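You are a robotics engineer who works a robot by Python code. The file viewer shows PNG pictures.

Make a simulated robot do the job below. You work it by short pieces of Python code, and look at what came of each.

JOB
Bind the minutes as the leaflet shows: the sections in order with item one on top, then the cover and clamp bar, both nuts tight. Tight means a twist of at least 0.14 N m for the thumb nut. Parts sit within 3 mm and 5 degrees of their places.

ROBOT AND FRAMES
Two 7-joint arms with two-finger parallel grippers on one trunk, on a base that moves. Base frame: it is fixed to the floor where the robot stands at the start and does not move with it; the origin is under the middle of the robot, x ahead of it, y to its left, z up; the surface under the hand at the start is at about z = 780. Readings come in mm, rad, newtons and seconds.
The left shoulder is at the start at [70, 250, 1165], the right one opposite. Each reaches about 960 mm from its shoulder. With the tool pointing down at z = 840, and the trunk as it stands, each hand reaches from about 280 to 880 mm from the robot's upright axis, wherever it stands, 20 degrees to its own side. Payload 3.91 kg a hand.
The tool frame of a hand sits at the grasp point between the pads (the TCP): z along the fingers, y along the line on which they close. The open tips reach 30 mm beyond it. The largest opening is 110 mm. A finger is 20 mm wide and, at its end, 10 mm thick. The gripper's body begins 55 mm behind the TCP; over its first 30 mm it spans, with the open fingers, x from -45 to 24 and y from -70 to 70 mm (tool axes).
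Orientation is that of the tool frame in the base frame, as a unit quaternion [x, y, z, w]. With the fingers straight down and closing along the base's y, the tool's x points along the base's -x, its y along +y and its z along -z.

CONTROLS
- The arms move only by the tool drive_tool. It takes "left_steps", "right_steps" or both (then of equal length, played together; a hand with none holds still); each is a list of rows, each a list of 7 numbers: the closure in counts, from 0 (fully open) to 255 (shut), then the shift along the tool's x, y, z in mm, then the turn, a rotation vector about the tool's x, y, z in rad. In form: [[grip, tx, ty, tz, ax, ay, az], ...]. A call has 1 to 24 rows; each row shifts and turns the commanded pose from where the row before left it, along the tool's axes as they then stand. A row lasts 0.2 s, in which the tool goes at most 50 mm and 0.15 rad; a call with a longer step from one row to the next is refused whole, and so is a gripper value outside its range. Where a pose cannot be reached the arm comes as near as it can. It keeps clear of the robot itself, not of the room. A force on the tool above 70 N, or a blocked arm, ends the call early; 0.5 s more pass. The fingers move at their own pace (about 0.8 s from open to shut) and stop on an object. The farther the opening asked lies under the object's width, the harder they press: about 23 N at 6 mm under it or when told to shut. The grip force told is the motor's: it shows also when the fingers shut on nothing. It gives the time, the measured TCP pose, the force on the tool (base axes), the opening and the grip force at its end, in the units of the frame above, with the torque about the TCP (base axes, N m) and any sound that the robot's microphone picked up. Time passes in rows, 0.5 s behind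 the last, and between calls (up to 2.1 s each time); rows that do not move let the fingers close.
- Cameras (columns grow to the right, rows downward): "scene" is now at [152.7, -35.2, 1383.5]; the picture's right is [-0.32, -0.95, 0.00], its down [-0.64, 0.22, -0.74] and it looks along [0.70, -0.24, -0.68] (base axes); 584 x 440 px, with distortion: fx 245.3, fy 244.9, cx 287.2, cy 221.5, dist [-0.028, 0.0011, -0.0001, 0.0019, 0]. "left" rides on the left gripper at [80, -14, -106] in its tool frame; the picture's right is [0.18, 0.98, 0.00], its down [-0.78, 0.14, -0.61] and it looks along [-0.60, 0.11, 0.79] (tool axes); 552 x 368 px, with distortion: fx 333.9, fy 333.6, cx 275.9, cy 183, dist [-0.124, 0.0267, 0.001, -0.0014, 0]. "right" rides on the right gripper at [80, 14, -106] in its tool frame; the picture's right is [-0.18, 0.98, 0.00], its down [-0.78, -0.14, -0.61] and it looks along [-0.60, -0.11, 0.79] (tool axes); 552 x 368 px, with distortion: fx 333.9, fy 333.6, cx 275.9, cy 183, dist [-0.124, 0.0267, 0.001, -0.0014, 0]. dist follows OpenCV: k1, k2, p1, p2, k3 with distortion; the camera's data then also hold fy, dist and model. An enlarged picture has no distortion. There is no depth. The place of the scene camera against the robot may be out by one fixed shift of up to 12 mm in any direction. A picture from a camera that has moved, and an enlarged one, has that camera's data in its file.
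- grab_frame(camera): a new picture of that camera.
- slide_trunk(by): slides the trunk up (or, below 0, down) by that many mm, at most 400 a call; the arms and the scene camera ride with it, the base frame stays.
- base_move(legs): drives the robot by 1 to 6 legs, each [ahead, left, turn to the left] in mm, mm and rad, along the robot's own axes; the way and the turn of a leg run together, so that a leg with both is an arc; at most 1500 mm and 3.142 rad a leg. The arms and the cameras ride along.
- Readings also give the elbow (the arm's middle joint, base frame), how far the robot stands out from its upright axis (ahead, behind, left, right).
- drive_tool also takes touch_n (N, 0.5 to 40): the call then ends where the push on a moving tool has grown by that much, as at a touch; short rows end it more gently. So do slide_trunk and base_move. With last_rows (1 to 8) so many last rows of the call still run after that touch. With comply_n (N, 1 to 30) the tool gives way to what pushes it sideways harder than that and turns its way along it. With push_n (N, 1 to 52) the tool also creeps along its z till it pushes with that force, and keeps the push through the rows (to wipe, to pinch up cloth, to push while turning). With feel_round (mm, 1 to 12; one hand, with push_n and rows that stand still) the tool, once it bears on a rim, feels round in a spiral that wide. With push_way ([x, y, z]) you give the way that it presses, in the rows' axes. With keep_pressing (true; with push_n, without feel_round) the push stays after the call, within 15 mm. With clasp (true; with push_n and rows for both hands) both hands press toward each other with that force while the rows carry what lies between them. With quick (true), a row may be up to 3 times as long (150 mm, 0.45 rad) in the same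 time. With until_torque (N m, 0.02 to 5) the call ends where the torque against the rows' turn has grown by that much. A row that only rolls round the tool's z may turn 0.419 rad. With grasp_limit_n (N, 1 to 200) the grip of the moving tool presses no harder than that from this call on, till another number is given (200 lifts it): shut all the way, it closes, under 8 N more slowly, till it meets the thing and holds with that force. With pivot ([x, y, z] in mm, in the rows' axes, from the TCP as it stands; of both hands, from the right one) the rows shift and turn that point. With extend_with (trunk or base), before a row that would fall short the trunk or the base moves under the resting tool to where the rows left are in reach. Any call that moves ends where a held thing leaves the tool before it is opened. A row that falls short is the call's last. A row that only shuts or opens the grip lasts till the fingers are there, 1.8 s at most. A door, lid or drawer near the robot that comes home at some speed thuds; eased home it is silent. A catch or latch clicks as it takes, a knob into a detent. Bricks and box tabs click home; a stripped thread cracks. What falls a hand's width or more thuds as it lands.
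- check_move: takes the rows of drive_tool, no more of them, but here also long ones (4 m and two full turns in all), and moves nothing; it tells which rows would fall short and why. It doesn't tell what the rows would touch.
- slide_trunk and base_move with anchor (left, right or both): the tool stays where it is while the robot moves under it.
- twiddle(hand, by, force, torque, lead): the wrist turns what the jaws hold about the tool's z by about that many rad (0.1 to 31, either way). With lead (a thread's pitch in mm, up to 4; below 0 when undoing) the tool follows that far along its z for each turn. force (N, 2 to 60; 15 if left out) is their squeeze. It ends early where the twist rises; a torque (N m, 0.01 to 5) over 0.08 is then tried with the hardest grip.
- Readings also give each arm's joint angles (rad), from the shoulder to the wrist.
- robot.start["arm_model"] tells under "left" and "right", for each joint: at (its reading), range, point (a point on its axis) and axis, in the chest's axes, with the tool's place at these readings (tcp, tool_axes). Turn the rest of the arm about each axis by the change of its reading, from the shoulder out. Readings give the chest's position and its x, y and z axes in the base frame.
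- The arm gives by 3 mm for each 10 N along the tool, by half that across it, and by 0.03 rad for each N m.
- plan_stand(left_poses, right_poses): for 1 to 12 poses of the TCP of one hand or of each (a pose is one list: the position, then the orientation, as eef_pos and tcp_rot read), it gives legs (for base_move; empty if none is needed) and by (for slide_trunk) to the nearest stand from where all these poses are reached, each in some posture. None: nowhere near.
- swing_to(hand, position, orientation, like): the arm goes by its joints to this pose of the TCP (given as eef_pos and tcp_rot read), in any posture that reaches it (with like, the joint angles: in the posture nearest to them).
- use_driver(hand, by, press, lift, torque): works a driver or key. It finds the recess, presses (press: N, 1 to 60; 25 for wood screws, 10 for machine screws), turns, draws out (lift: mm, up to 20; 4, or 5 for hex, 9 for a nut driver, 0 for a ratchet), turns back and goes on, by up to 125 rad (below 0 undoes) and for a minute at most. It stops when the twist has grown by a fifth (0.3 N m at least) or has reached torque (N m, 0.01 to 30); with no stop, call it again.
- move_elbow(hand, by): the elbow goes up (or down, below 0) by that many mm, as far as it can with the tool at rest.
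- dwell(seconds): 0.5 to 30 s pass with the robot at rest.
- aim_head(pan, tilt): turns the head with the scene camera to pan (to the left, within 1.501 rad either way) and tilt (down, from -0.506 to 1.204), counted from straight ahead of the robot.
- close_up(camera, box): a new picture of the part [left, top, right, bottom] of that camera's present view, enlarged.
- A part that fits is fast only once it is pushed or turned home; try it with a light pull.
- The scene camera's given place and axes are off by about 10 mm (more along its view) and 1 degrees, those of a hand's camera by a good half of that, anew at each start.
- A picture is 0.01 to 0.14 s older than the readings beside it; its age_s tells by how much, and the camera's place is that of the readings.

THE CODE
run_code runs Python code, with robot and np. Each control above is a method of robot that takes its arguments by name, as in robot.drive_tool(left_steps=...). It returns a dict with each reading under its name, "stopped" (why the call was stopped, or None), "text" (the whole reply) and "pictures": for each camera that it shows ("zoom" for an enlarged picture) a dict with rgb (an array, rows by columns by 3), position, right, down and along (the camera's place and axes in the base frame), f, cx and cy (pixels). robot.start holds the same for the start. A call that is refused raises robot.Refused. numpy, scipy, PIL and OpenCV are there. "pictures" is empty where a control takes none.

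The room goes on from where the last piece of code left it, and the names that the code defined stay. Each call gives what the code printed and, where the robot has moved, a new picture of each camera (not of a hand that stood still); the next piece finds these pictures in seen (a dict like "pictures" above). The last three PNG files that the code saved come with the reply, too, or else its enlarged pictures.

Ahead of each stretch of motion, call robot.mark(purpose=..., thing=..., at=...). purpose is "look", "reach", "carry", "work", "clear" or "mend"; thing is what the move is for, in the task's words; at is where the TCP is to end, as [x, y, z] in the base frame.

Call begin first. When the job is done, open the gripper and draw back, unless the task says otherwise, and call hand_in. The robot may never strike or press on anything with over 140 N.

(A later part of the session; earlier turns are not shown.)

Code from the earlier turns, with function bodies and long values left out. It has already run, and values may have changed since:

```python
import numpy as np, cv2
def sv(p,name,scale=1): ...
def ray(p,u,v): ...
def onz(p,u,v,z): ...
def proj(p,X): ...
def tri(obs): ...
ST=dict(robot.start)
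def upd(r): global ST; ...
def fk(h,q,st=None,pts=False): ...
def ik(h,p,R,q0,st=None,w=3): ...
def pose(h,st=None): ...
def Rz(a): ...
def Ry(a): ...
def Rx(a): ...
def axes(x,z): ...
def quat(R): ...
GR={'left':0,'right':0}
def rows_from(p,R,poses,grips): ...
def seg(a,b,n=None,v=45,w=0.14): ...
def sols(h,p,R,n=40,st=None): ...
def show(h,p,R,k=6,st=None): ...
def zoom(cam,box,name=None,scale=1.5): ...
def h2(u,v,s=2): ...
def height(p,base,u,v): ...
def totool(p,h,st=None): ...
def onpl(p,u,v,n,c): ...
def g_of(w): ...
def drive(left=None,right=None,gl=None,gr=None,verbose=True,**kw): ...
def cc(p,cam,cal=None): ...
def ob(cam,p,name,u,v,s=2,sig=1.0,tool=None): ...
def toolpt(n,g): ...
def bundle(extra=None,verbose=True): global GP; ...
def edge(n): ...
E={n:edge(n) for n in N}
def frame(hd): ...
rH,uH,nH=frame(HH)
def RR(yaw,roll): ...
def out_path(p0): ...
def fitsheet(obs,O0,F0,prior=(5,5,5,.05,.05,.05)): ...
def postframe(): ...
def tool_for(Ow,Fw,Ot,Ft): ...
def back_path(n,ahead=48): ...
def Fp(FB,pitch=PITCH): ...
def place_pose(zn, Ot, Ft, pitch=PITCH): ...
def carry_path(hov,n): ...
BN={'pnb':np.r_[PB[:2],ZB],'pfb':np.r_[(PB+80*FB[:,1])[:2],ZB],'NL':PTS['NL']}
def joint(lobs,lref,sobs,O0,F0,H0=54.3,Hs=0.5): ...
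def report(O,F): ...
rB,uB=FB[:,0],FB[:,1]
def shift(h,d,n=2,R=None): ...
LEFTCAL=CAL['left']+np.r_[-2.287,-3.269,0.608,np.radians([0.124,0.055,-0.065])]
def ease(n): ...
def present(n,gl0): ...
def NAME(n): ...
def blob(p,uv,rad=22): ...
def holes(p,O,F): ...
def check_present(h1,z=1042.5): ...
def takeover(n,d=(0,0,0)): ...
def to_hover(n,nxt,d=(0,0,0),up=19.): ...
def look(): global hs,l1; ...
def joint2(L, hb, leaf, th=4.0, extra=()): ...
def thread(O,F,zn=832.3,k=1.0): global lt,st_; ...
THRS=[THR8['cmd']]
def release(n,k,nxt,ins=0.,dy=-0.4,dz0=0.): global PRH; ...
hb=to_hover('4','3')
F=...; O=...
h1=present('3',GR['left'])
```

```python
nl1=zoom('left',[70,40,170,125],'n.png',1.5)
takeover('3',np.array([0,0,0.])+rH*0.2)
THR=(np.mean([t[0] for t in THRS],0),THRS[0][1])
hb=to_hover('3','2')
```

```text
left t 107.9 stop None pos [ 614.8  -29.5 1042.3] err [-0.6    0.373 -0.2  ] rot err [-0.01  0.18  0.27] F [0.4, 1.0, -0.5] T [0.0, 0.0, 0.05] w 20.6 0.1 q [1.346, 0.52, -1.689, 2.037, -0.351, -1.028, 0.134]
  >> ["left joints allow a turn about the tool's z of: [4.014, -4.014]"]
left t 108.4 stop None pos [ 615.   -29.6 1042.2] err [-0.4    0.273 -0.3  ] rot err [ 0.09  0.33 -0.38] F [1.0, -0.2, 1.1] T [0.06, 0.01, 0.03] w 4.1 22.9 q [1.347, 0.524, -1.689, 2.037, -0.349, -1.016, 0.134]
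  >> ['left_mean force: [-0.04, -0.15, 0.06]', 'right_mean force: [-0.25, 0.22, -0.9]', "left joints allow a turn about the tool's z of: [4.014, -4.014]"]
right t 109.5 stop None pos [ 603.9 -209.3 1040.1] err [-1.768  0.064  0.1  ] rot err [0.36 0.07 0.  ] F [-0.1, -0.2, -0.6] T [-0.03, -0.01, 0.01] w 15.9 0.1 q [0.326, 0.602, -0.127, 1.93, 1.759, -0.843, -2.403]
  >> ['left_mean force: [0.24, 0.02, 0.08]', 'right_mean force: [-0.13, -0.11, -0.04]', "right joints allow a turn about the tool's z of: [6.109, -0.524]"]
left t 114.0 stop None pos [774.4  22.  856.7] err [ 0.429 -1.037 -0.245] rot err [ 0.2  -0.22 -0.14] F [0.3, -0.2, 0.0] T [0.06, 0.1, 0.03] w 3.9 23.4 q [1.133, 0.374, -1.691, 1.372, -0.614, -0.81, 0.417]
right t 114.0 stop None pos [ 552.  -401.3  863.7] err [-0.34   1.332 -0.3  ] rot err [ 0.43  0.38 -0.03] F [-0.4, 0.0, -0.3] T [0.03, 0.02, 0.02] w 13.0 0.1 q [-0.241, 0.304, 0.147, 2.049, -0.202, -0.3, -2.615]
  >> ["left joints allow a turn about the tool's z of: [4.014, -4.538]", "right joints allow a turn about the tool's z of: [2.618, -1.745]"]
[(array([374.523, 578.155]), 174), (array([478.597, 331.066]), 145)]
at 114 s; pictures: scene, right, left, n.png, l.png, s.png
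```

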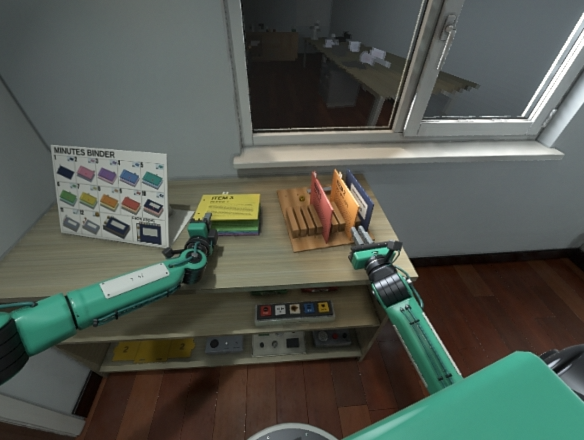

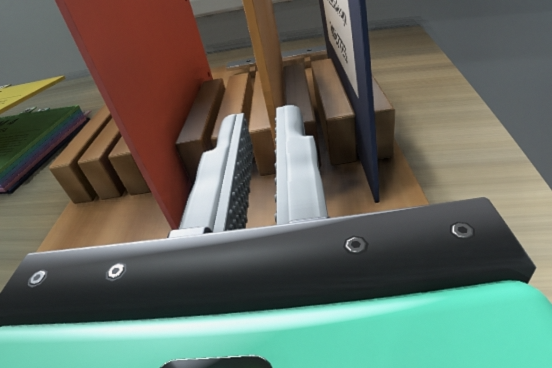

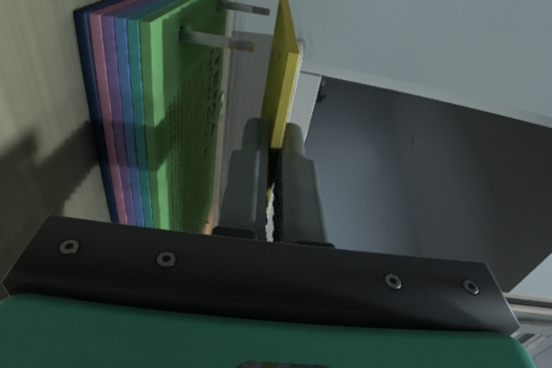

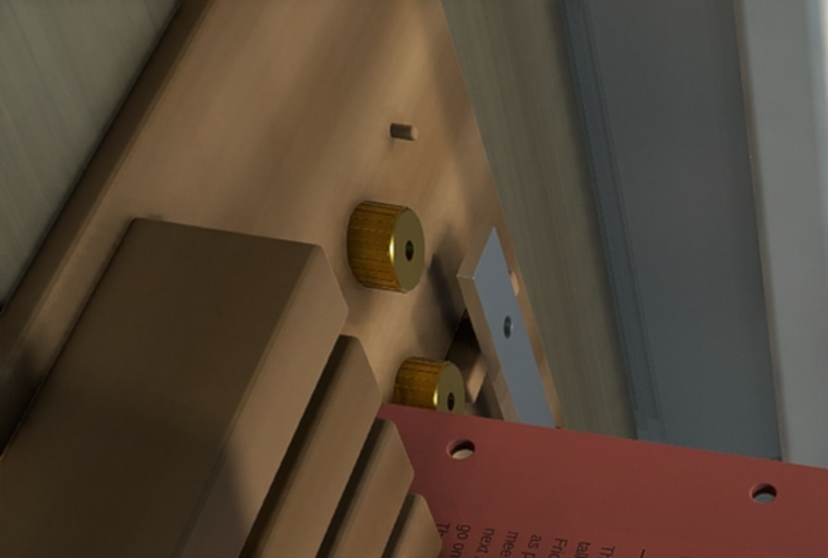

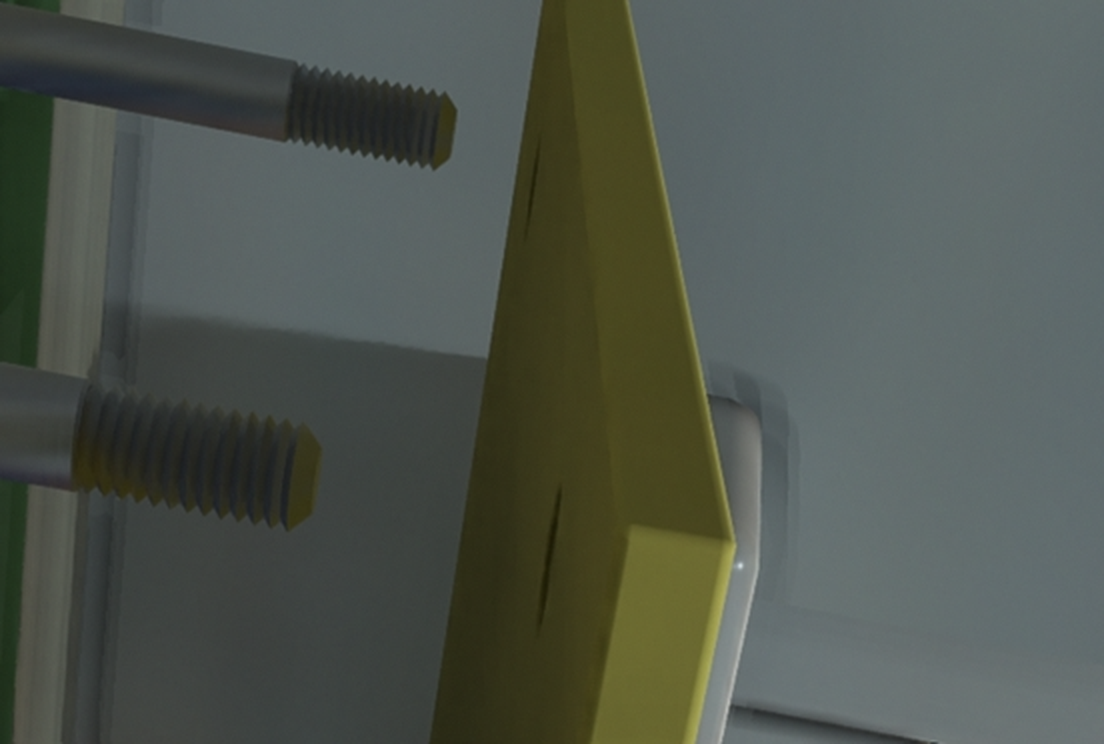

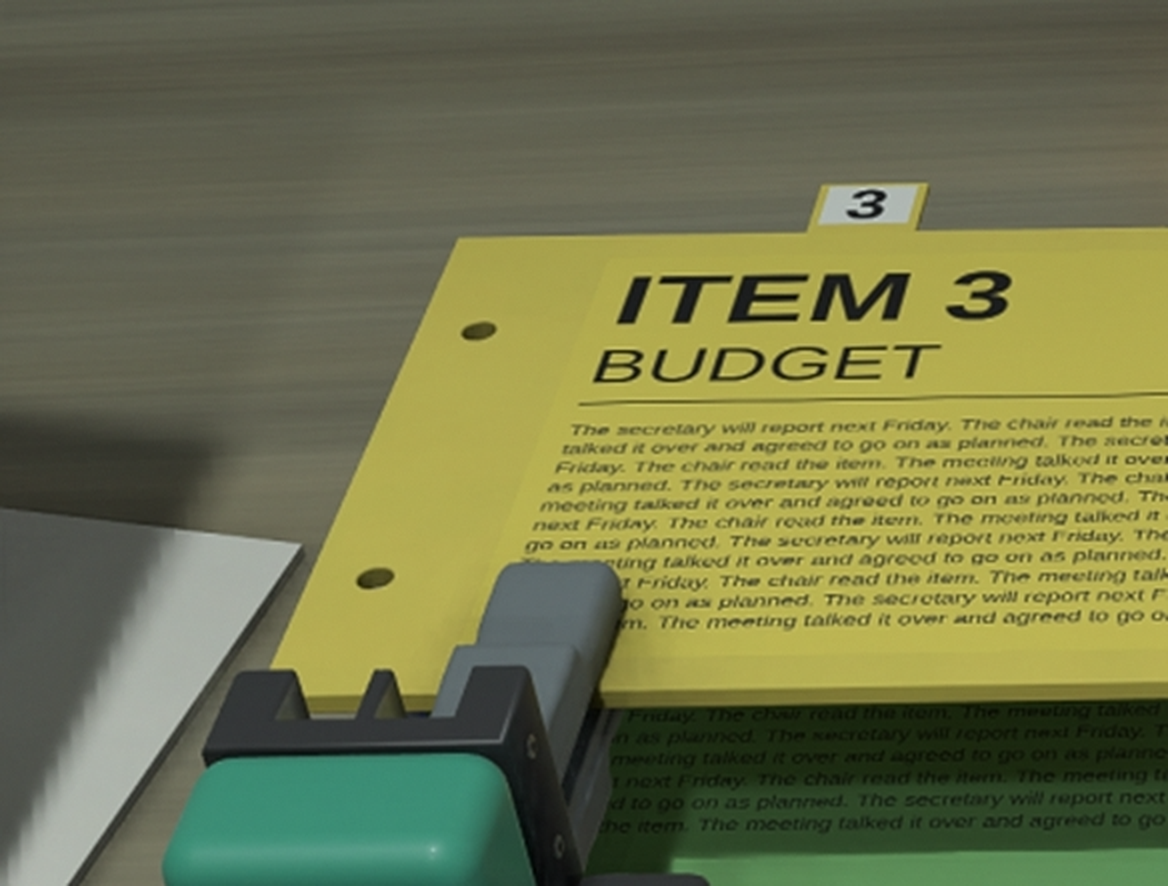

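```python
O,F=joint2({'pnt':(316,479),'pft':(453,133),'pns':(77,434),'pfs':(291,100),'hnb':(550,561),'hfb':(533,190),'NL':(738,543),'NLb':(630,524)},hb,(302,544))
r=thread(O-uB*0.15+rB*0.2,F,zn=832)
```

```text
leaf shift [0.298 0.848] res [ 0.1 -0.2  0.2  0.5  0.6 -0.7 -1.2  0.6  0.9  0.6  0.3 -1.1 -0.1  0.1 -0.7 -0.2 -0.9 -0.2  1.7  0.7]
near hole off (r,u,z) [  1.499  -0.553 852.386]  far [  2.101  -0.747 846.858] rot [-3.96   0.447 -0.447]
shift [-2.   0.8  0. ] yaw 0.43199485196692416 down 20.385520500030907
left t 115.7 stop None pos [774.6  23.3 836.5] err [-0.831 -0.736 -0.059] rot err [ 0.37 -0.01 -0.01] F [1.2, -0.4, -0.3] T [0.06, 0.07, 0.03] w 3.9 22.9 q [1.1, 0.356, -1.688, 1.326, -0.653, -0.805, 0.443]
  >> ["left joints allow a turn about the tool's z of: [4.014, -4.538]"]
at 116 s; pictures: scene, left, l.png, s.png
```

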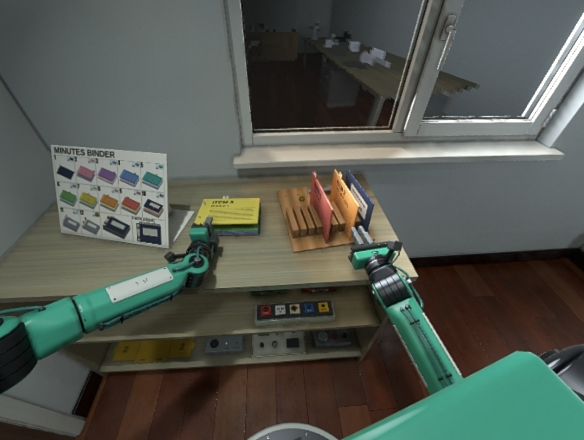

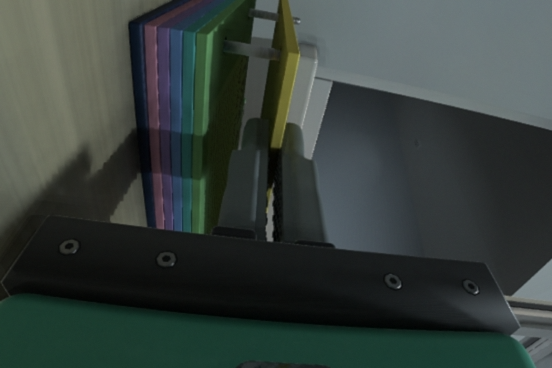

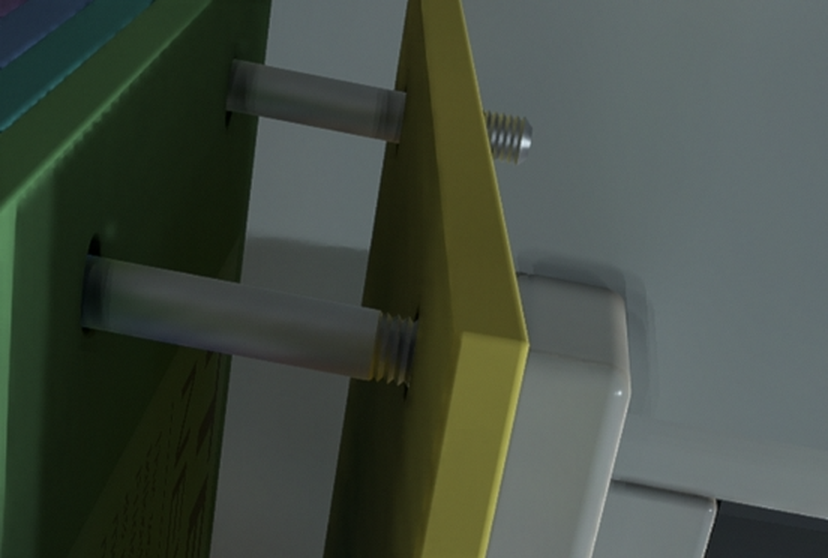

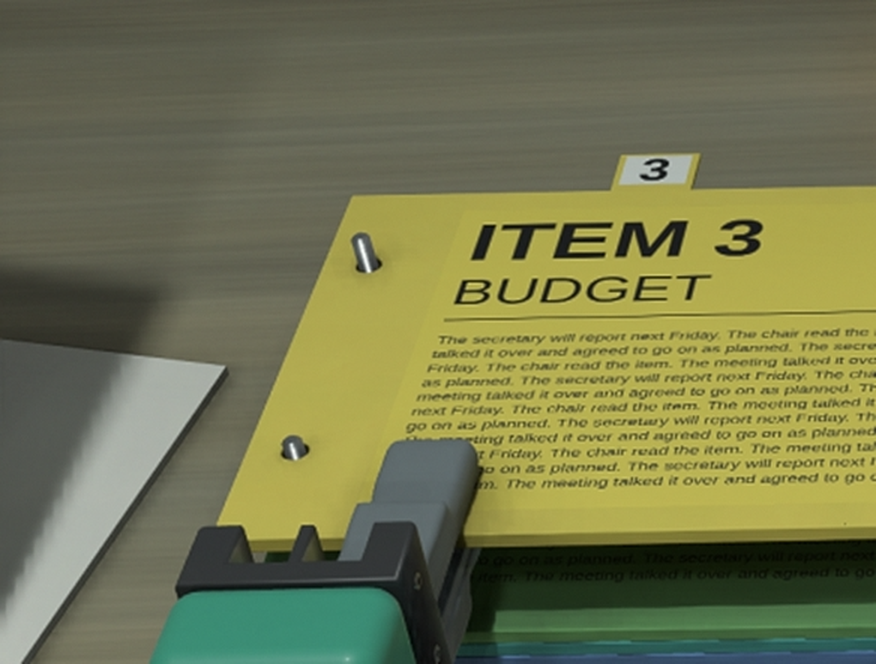

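```python
release('3',5,'2',ins=0,dy=-1.0,dz0=0.5)
h1=present('2',GR['left']); o=check_present(h1)
```

```text
left t 119.0 stop None pos [733.7  36.  838.8] err [-1.677 -0.672 -0.259] rot err [-0.15  0.01 -0.04] F [0.7, 0.6, -1.1] T [0.02, -0.03, 0.02] w 28.4 0.1 q [1.079, 0.435, -1.696, 1.485, -0.653, -0.885, 0.408]
right t 119.0 stop None pos [ 598.5 -408.9  862.9] err [-1.373  1.412 -1.1  ] rot err [ 0.43  0.38 -0.03] F [0.4, -0.3, 0.7] T [-0.03, -0.03, 0.03] w 13.0 0.0 q [-0.115, 0.333, 0.106, 1.934, -0.204, -0.309, -2.597]
  >> ["left joints allow a turn about the tool's z of: [4.014, -4.712]", "right joints allow a turn about the tool's z of: [2.618, -1.745]"]
right t 119.6 stop None pos [ 598.5 -409.3  862.9] err [-1.373  1.012 -1.1  ] rot err [ 0.27  0.39 -0.03] F [0.7, -0.1, 1.1] T [-0.05, -0.01, -0.02] w 4.3 22.7 q [-0.115, 0.335, 0.106, 1.934, -0.204, -0.311, -2.599]
  >> ['left_mean force: [-0.2, 0.39, 0.21]', 'right_mean force: [0.06, -0.5, 0.46]', "right joints allow a turn about the tool's z of: [2.618, -1.745]"]
left t 124.2 stop None pos [ 568.3   -2.9 1042. ] err [ 0.431 -0.7   -0.5  ] rot err [ 0.29 -0.02  0.27] F [-0.8, 0.8, 0.9] T [0.01, -0.01, 0.02] w 20.3 0.0 q [1.312, 0.604, -1.677, 2.203, -0.36, -1.105, 0.079]
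right t 124.2 stop None pos [ 604.3 -207.6 1038.7] err [-1.368  1.764 -1.3  ] rot err [0.16 0.29 0.34] F [0.1, -0.1, -0.7] T [-0.09, 0.06, -0.03] w 4.1 23.0 q [0.374, 0.735, -0.253, 1.939, 1.864, -0.71, -2.416]
  >> ["left joints allow a turn about the tool's z of: [4.014, -4.189]", "right joints allow a turn about the tool's z of: [6.109, -0.524]"]
holes r,u,area [[-0.649 -0.599 81.   ]
 [-0.657 79.548 65.   ]]
at 124 s; pictures: scene, right, left, l.png, h.png
```

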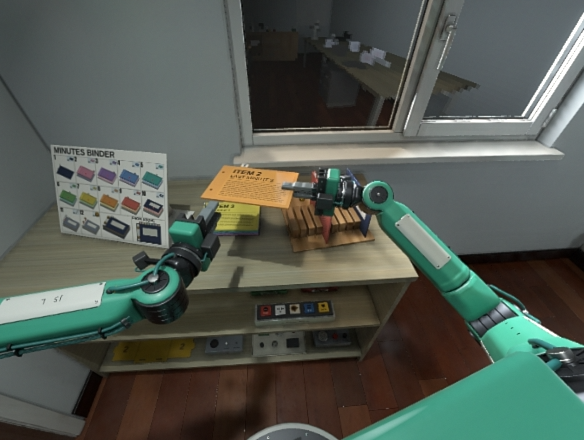

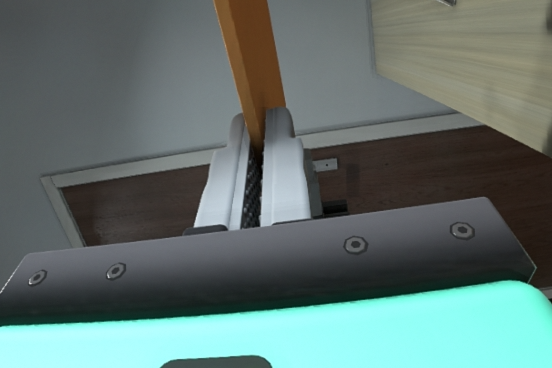

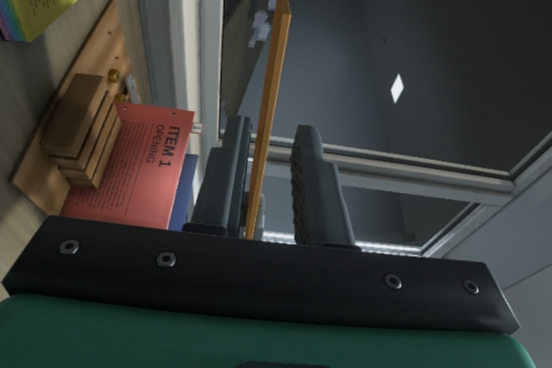

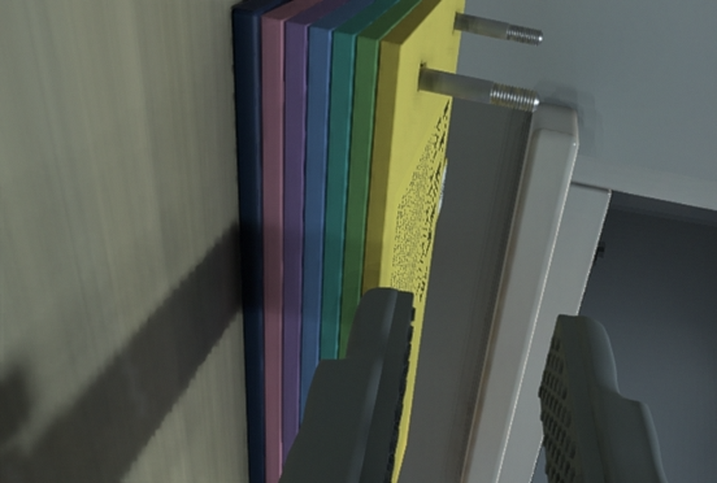

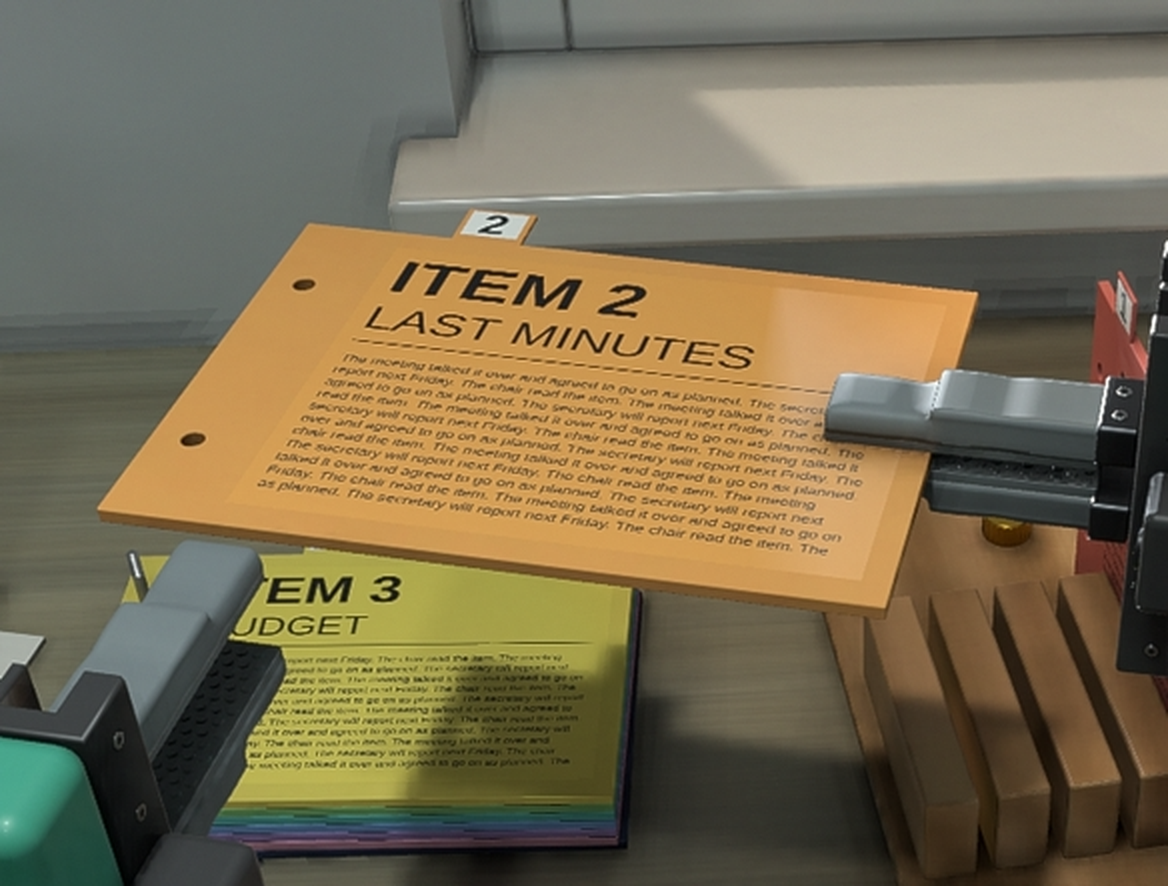

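```python
takeover('2',np.array([0,0,-0.7])-rH*0.5-uH*0.5)
THR=(np.mean([t[0] for t in THRS],0),Rz(0.2)@THRS[0][1])
hb=to_hover('2','1')
```

```text
left t 125.3 stop None pos [ 614.7  -29.7 1040.6] err [-0.617 -0.683 -1.2  ] rot err [0.25 0.05 0.2 ] F [-0.4, 0.8, 0.5] T [-0.01, -0.01, 0.0] w 20.3 0.0 q [1.328, 0.522, -1.655, 2.042, -0.335, -1.025, 0.094]
  >> ["left joints allow a turn about the tool's z of: [4.014, -3.84]"]
left t 126.2 stop None pos [ 615.2  -29.2 1040.2] err [-0.117 -0.183 -1.6  ] rot err [ 0.35  0.2  -0.09] F [0.2, -0.8, 0.2] T [-0.02, 0.09, 0.01] w 3.8 23.3 q [1.328, 0.525, -1.655, 2.04, -0.333, -1.012, 0.096]
  >> ['left_mean force: [0.13, -0.25, -0.32]', 'right_mean force: [-0.49, 0.34, -1.01]', "left joints allow a turn about the tool's z of: [4.014, -3.84]"]
right t 126.8 stop None pos [ 602.9 -209.7 1039.1] err [-2.768 -0.336 -0.9  ] rot err [0.4  0.23 0.16] F [-0.4, 0.6, 0.3] T [0.01, -0.01, -0.04] w 15.9 0.1 q [0.37, 0.731, -0.25, 1.936, 1.871, -0.714, -2.426]
  >> ['left_mean force: [0.3, -0.28, 0.25]', 'right_mean force: [-0.24, 0.14, -0.21]', "right joints allow a turn about the tool's z of: [6.109, -0.524]"]
left t 131.1 stop None pos [774.9  24.4 854.5] err [ 0.686  1.197 -2.214] rot err [0.13 0.02 0.  ] F [0.6, 0.7, 0.1] T [0.1, 0.04, -0.04] w 3.8 23.1 q [1.112, 0.377, -1.656, 1.374, -0.611, -0.801, 0.386]
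right t 131.1 stop None pos [ 562.9 -322.5  864. ] err [-0.62  -0.044  0.   ] rot err [0.43 0.29 0.46] F [-0.1, 0.1, -0.3] T [-0.01, 0.0, 0.0] w 13.2 0.3 q [-0.194, 0.155, 0.026, 2.072, -0.393, -0.358, -2.604]
  >> ["left joints allow a turn about the tool's z of: [4.014, -4.363]", "right joints allow a turn about the tool's z of: [1.92, -1.571]"]
[(array([358.837, 585.073]), 178), (array([461.728, 339.452]), 145)]
at 131 s; pictures: scene, right, left, l.png, s.png
```

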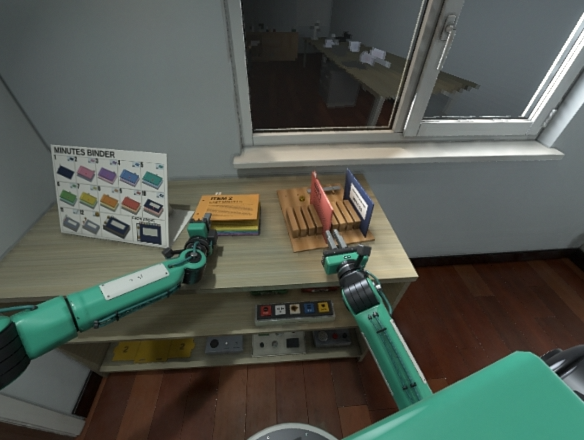

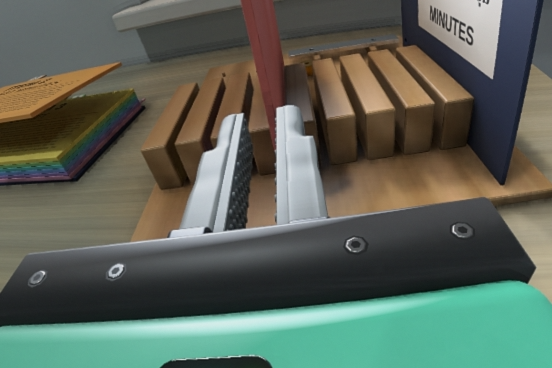

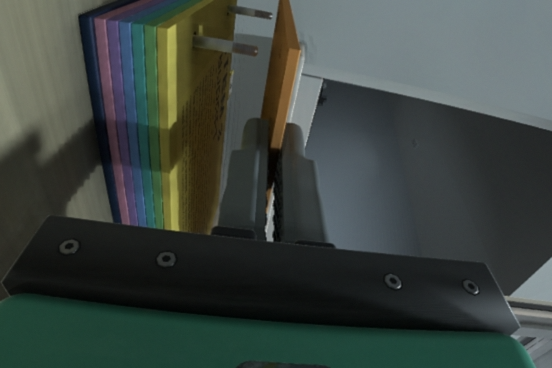

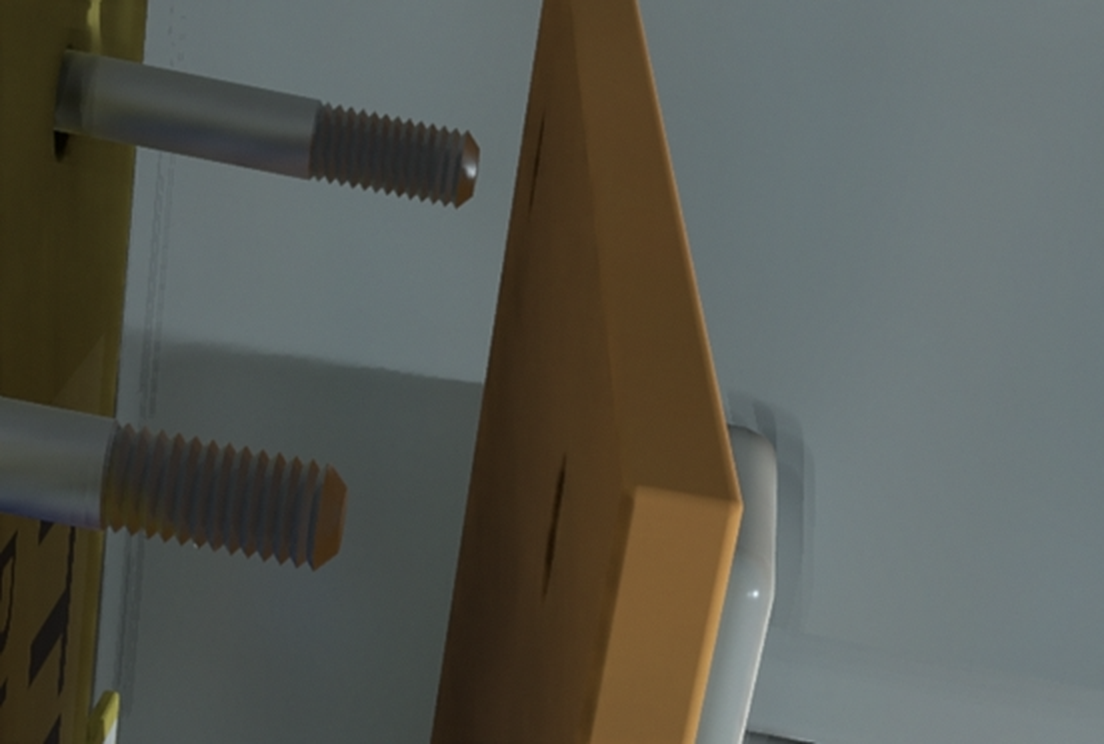

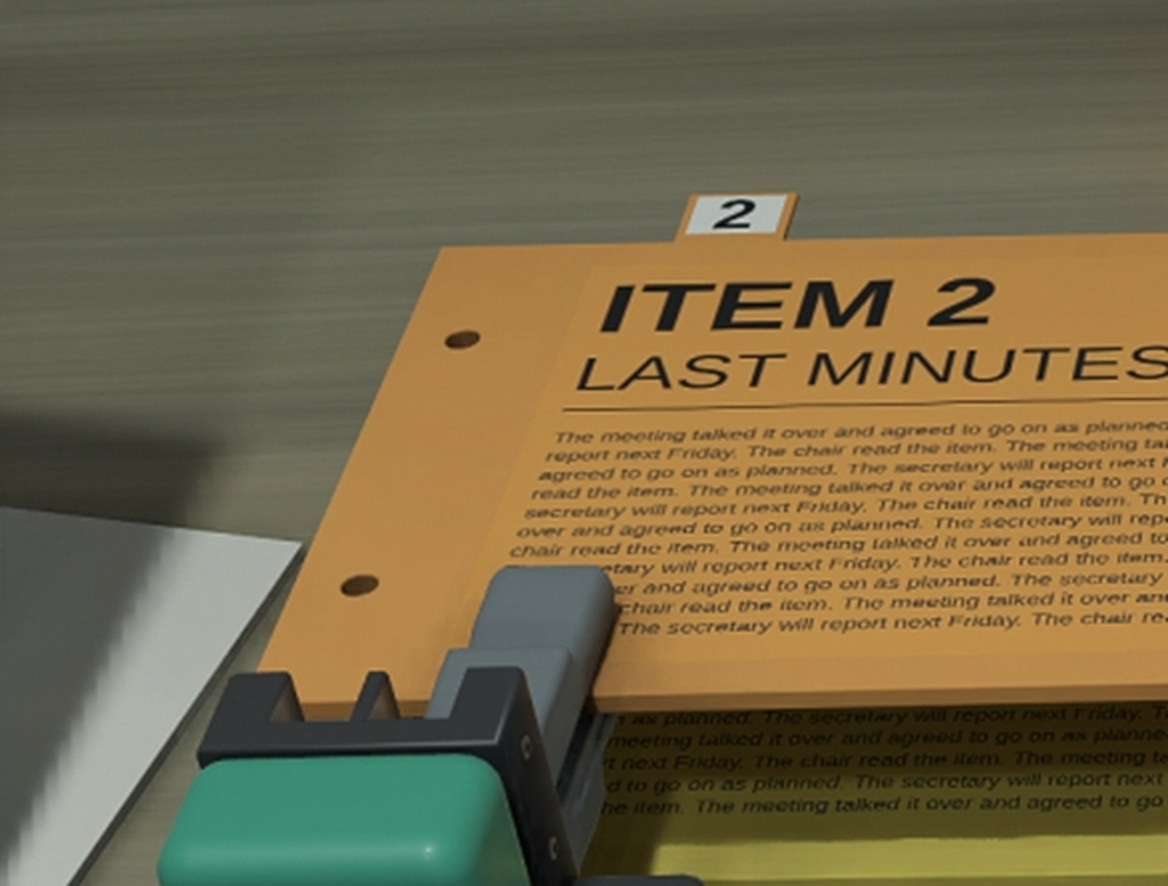

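```python
O,F=joint2({'pnt':(342,520),'pft':(476,171),'pns':(107,474),'pfs':(313,139),'hnb':(555,526),'hfb':(537,164),'NL':(743,502),'NLb':(635,485)},hb,(303,542))
r=thread(O-uB*0.15+rB*0.25,F,zn=832)
```

```text
leaf shift [0.229 0.429] res [ 0.2 -0.4 -0.5  0.9  0.3 -0.6 -0.   0.2  0.4  1.7  0.2 -1.4  0.2  0.2 -0.7 -1.  -1.  -0.3  1.4  0.2]
near hole off (r,u,z) [ -1.811  -1.253 850.915]  far [ -1.744  -1.469 845.039] rot [-4.212  0.368 -0.061]
shift [1.528 1.511 0.   ] yaw 0.04793917079333046 down 18.915491851932188
left t 132.6 stop None pos [775.4  22.4 836.2] err [ 0.191  1.182 -1.598] rot err [ 0.13  0.02 -0.04] F [0.2, 0.2, 0.6] T [0.09, 0.07, -0.01] w 3.8 23.5 q [1.08, 0.356, -1.651, 1.323, -0.661, -0.789, 0.421]
  >> ["left joints allow a turn about the tool's z of: [4.014, -4.538]"]
at 133 s; pictures: scene, left, l.png, s.png
```

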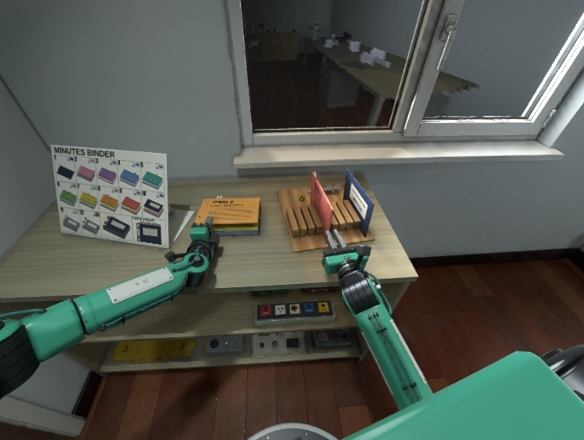

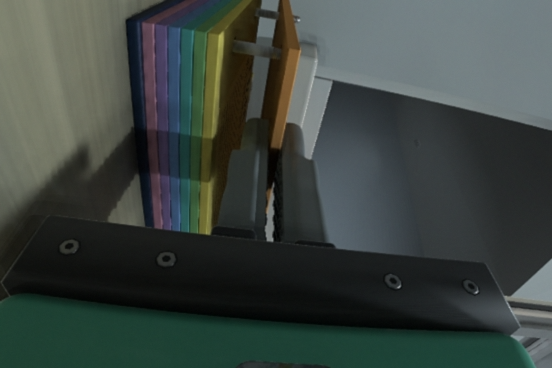

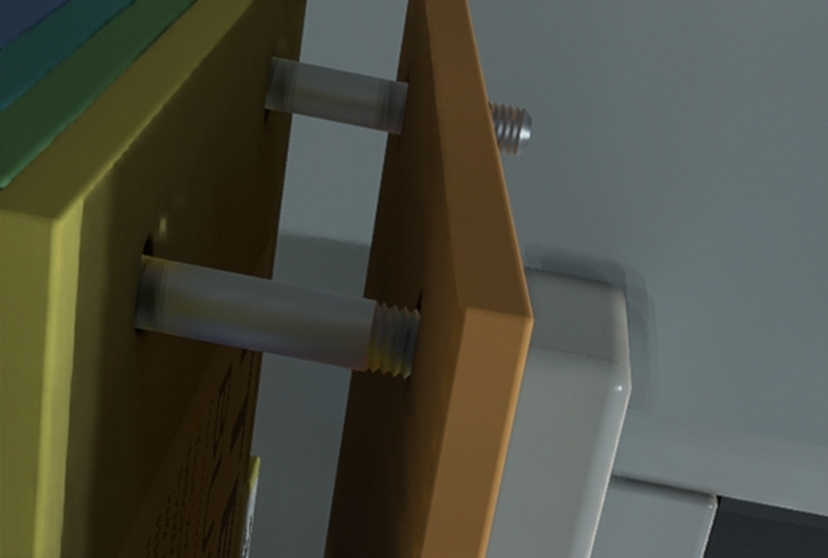

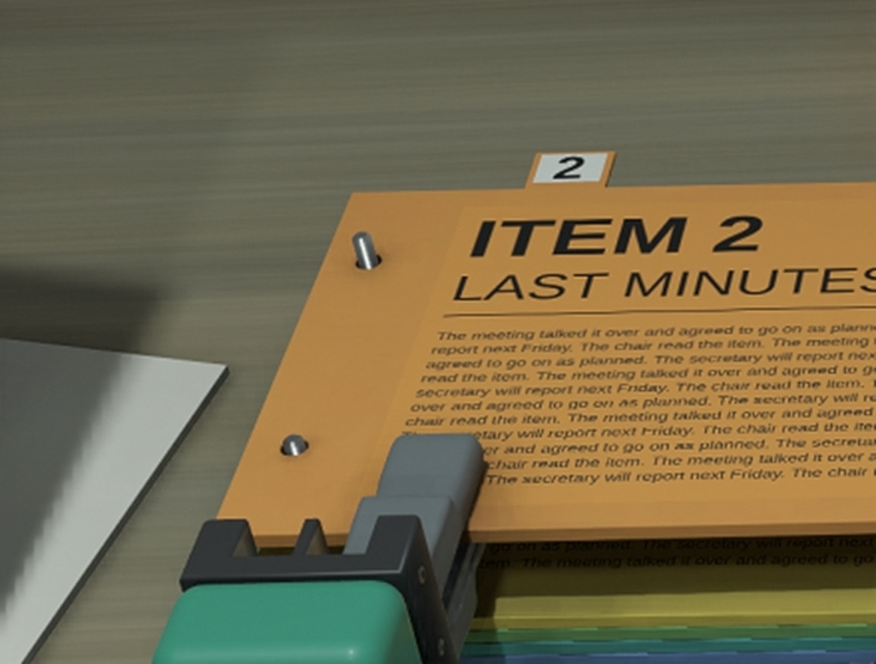

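```python
q=cc(lt,'left',{'left':LEFTCAL})
def zpost(q,uv,s,base):
    o,d=ray(q,*h2(*uv,s)); t=((base[:2]-o[:2])@d[:2])/(d[:2]@d[:2]); return (o+d*t)[2]
print([zpost(q,uv,1.5,BN['pnb']) for uv in((146,294),(372,337),(414,345))])
print([zpost(q,uv,1.5,BN['pfb']) for uv in((274,85),(531,131),(404,108))])
ls=zoom('left',[115,0,305,190],'a.png',2)
```

```text
[np.float64(808.9015118315897), np.float64(825.8555705513562), np.float64(829.0276015176798)]
[np.float64(809.0775684697828), np.float64(837.0389378705877), np.float64(823.1787800068427)]
at 133 s; pictures: a.png
```

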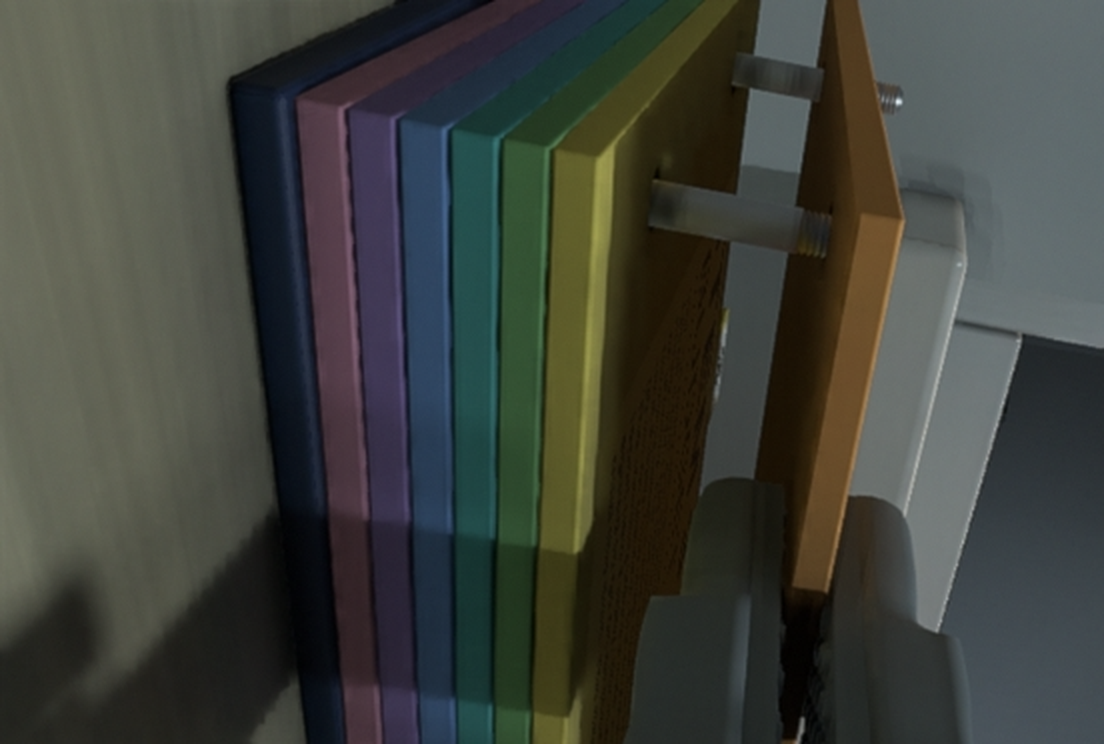

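```python
release('2',6,'1',ins=0,dy=-0.8,dz0=0.0)
h1=present('1',GR['left']); o=check_present(h1)
nl2=zoom('left',[70,50,170,150],'n.png',2)
```

```text
left t 134.9 stop None pos [734.5  34.  840.8] err [-0.655  0.146  0.002] rot err [ 0.1  -0.2  -0.04] F [0.7, 0.0, -0.1] T [0.01, 0.0, 0.01] w 20.3 0.1 q [1.063, 0.433, -1.669, 1.485, -0.656, -0.874, 0.382]
right t 134.9 stop None pos [ 609.6 -330.   862.6] err [-1.453 -0.064 -1.4  ] rot err [0.51 0.37 0.05] F [0.5, 0.8, -0.6] T [-0.02, 0.02, -0.03] w 13.2 0.1 q [-0.073, 0.175, 0.012, 1.957, -0.393, -0.368, -2.587]
  >> ["left joints allow a turn about the tool's z of: [4.014, -4.712]", "right joints allow a turn about the tool's z of: [1.92, -1.745]"]
right t 135.5 stop None pos [ 610.2 -330.3  864. ] err [-0.853 -0.364  0.   ] rot err [ 0.43  0.38 -0.03] F [-0.7, -1.2, 1.2] T [-0.04, 0.0, -0.04] w 3.8 22.8 q [-0.073, 0.176, 0.01, 1.958, -0.394, -0.372, -2.587]
  >> ['left_mean force: [-0.12, -0.32, -0.16]', 'right_mean force: [-0.14, -0.53, 0.89]', "right joints allow a turn about the tool's z of: [1.92, -1.745]"]
left t 140.2 stop None pos [ 567.5   -2.1 1041.2] err [-0.369  0.1   -1.3  ] rot err [ 0.09 -0.32 -0.09] F [0.2, -0.2, -0.5] T [-0.01, 0.02, 0.02] w 20.3 0.1 q [1.281, 0.611, -1.646, 2.203, -0.368, -1.089, 0.058]
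right t 140.2 stop None pos [ 603.8 -209.9 1039.8] err [-1.868 -0.536 -0.2  ] rot err [0.55 0.19 0.  ] F [0.3, 0.2, -1.5] T [-0.11, 0.03, -0.04] w 3.8 23.4 q [0.353, 0.67, -0.187, 1.939, 1.803, -0.775, -2.391]
  >> ["left joints allow a turn about the tool's z of: [4.014, -4.189]", "right joints allow a turn about the tool's z of: [6.109, -0.524]"]
holes r,u,area [[ 0.371 -0.175 79.   ]
 [ 0.717 79.386 65.   ]]
at 140 s; pictures: scene, right, left, l.png, h.png, n.png
```

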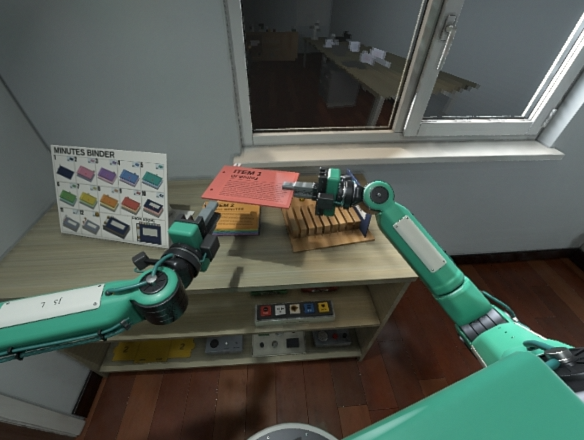

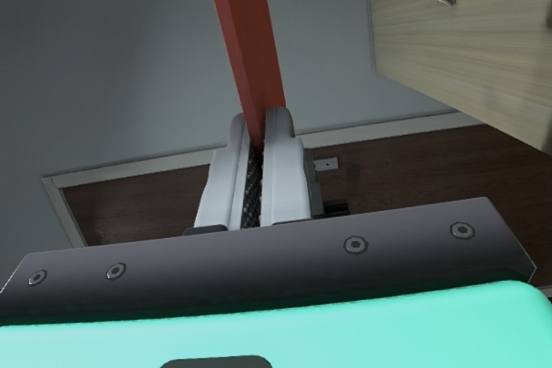

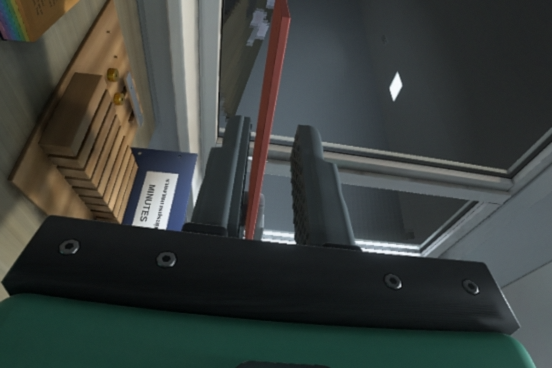

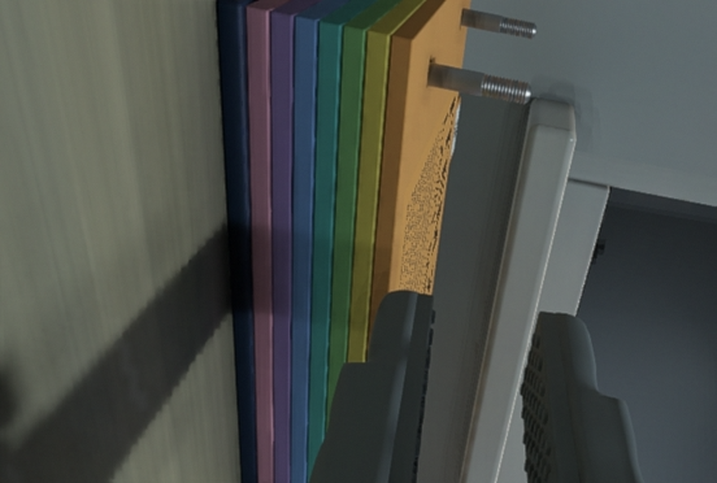

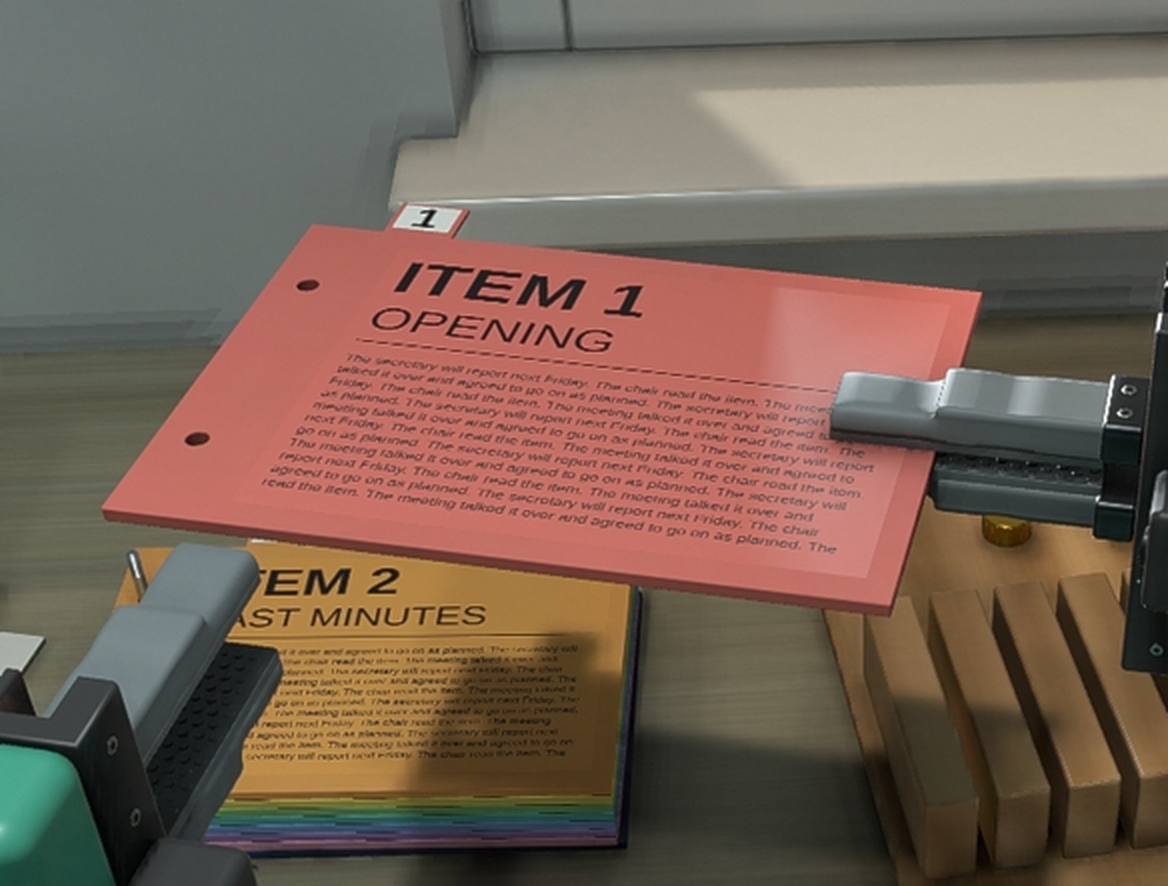

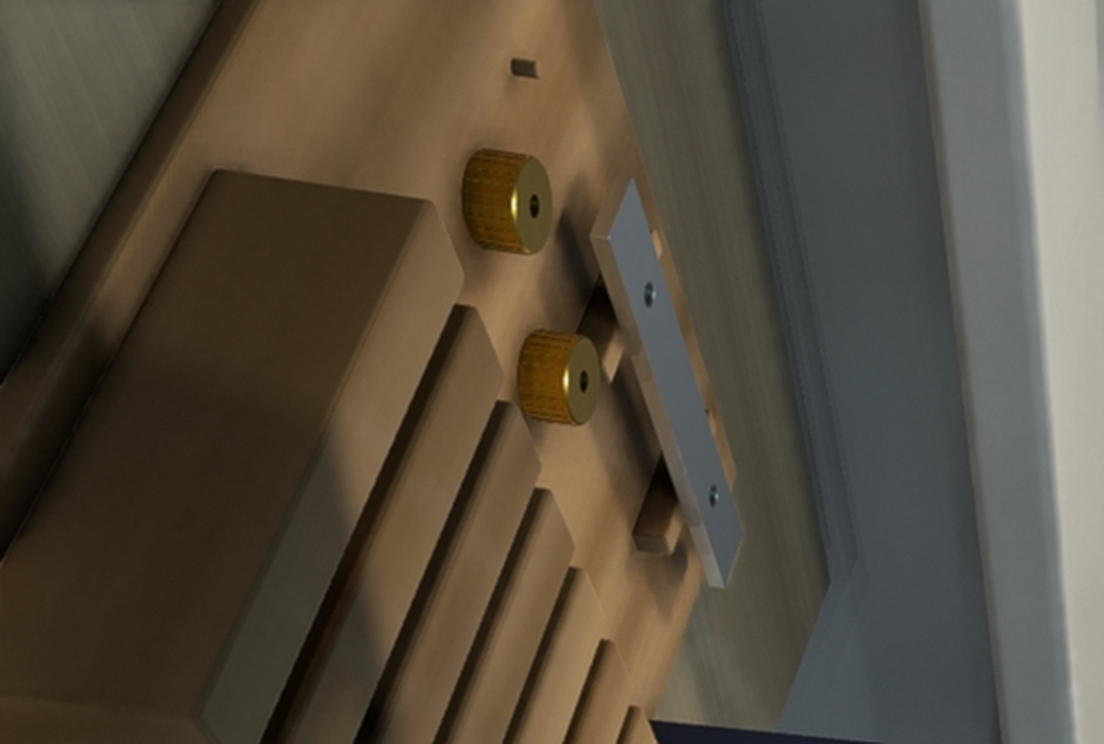

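```python
E['C']=E['C']+np.array([-0.25,-1.7,0]); print(E['C'])
takeover('1',np.array([0,0,-0.5])+rH*0.6)
THR=(np.mean([t[0] for t in THRS],0),Rz(0.2)@THRS[0][1])
hb=to_hover('1','C')
```

```text
[ 593.486 -461.69   864.   ]
left t 141.3 stop None pos [ 614.5  -29.2 1040.5] err [-0.7   1.02 -1.5 ] rot err [ 0.09 -0.32 -0.09] F [-0.5, -0.6, 0.3] T [0.01, -0.01, -0.04] w 20.3 0.1 q [1.306, 0.525, -1.63, 2.042, -0.34, -1.012, 0.075]
  >> ["left joints allow a turn about the tool's z of: [4.014, -3.84]"]
left t 141.9 stop None pos [ 614.8  -29.6 1040.4] err [-0.4   0.62 -1.6 ] rot err [ 0.11 -0.03 -0.02] F [1.2, 0.1, -0.1] T [0.0, 0.07, 0.01] w 3.8 23.6 q [1.307, 0.524, -1.63, 2.042, -0.335, -1.012, 0.073]
  >> ['left_mean force: [-0.19, -0.06, 0.11]', 'right_mean force: [0.35, -0.71, -1.15]', "left joints allow a turn about the tool's z of: [4.014, -3.84]"]
right t 142.6 stop None pos [ 603.8 -209.8 1039.6] err [-1.868 -0.436 -0.4  ] rot err [ 0.38  0.15 -0.08] F [0.8, 0.2, 0.0] T [0.0, -0.01, -0.01] w 16.2 0.1 q [0.351, 0.67, -0.187, 1.941, 1.801, -0.773, -2.393]
  >> ['left_mean force: [0.07, 0.03, -0.15]', 'right_mean force: [0.1, 0.0, -0.51]', "right joints allow a turn about the tool's z of: [6.109, -0.524]"]
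left t 146.4 stop None pos [773.3  22.5 855.2] err [-1.056 -0.419 -1.526] rot err [ 0.08 -0.32 -0.11] F [-0.4, -0.7, 0.1] T [0.11, 0.06, 0.02] w 3.8 23.0 q [1.091, 0.375, -1.628, 1.368, -0.628, -0.791, 0.372]
right t 146.4 stop None pos [ 544.2 -452.6  863. ] err [-1.753  2.41  -1.   ] rot err [ 0.35  0.38 -0.11] F [-0.6, -0.3, -0.2] T [0.04, 0.02, -0.01] w 13.0 0.1 q [-0.267, 0.358, 0.248, 2.005, 0.082, -0.243, -2.813]
  >> ["left joints allow a turn about the tool's z of: [4.014, -4.363]", "right joints allow a turn about the tool's z of: [2.793, -1.92]"]
[(array([366.994, 578.845]), 174), (array([472.928, 332.266]), 145)]
at 146 s; pictures: scene, right, left, l.png, s.png
```

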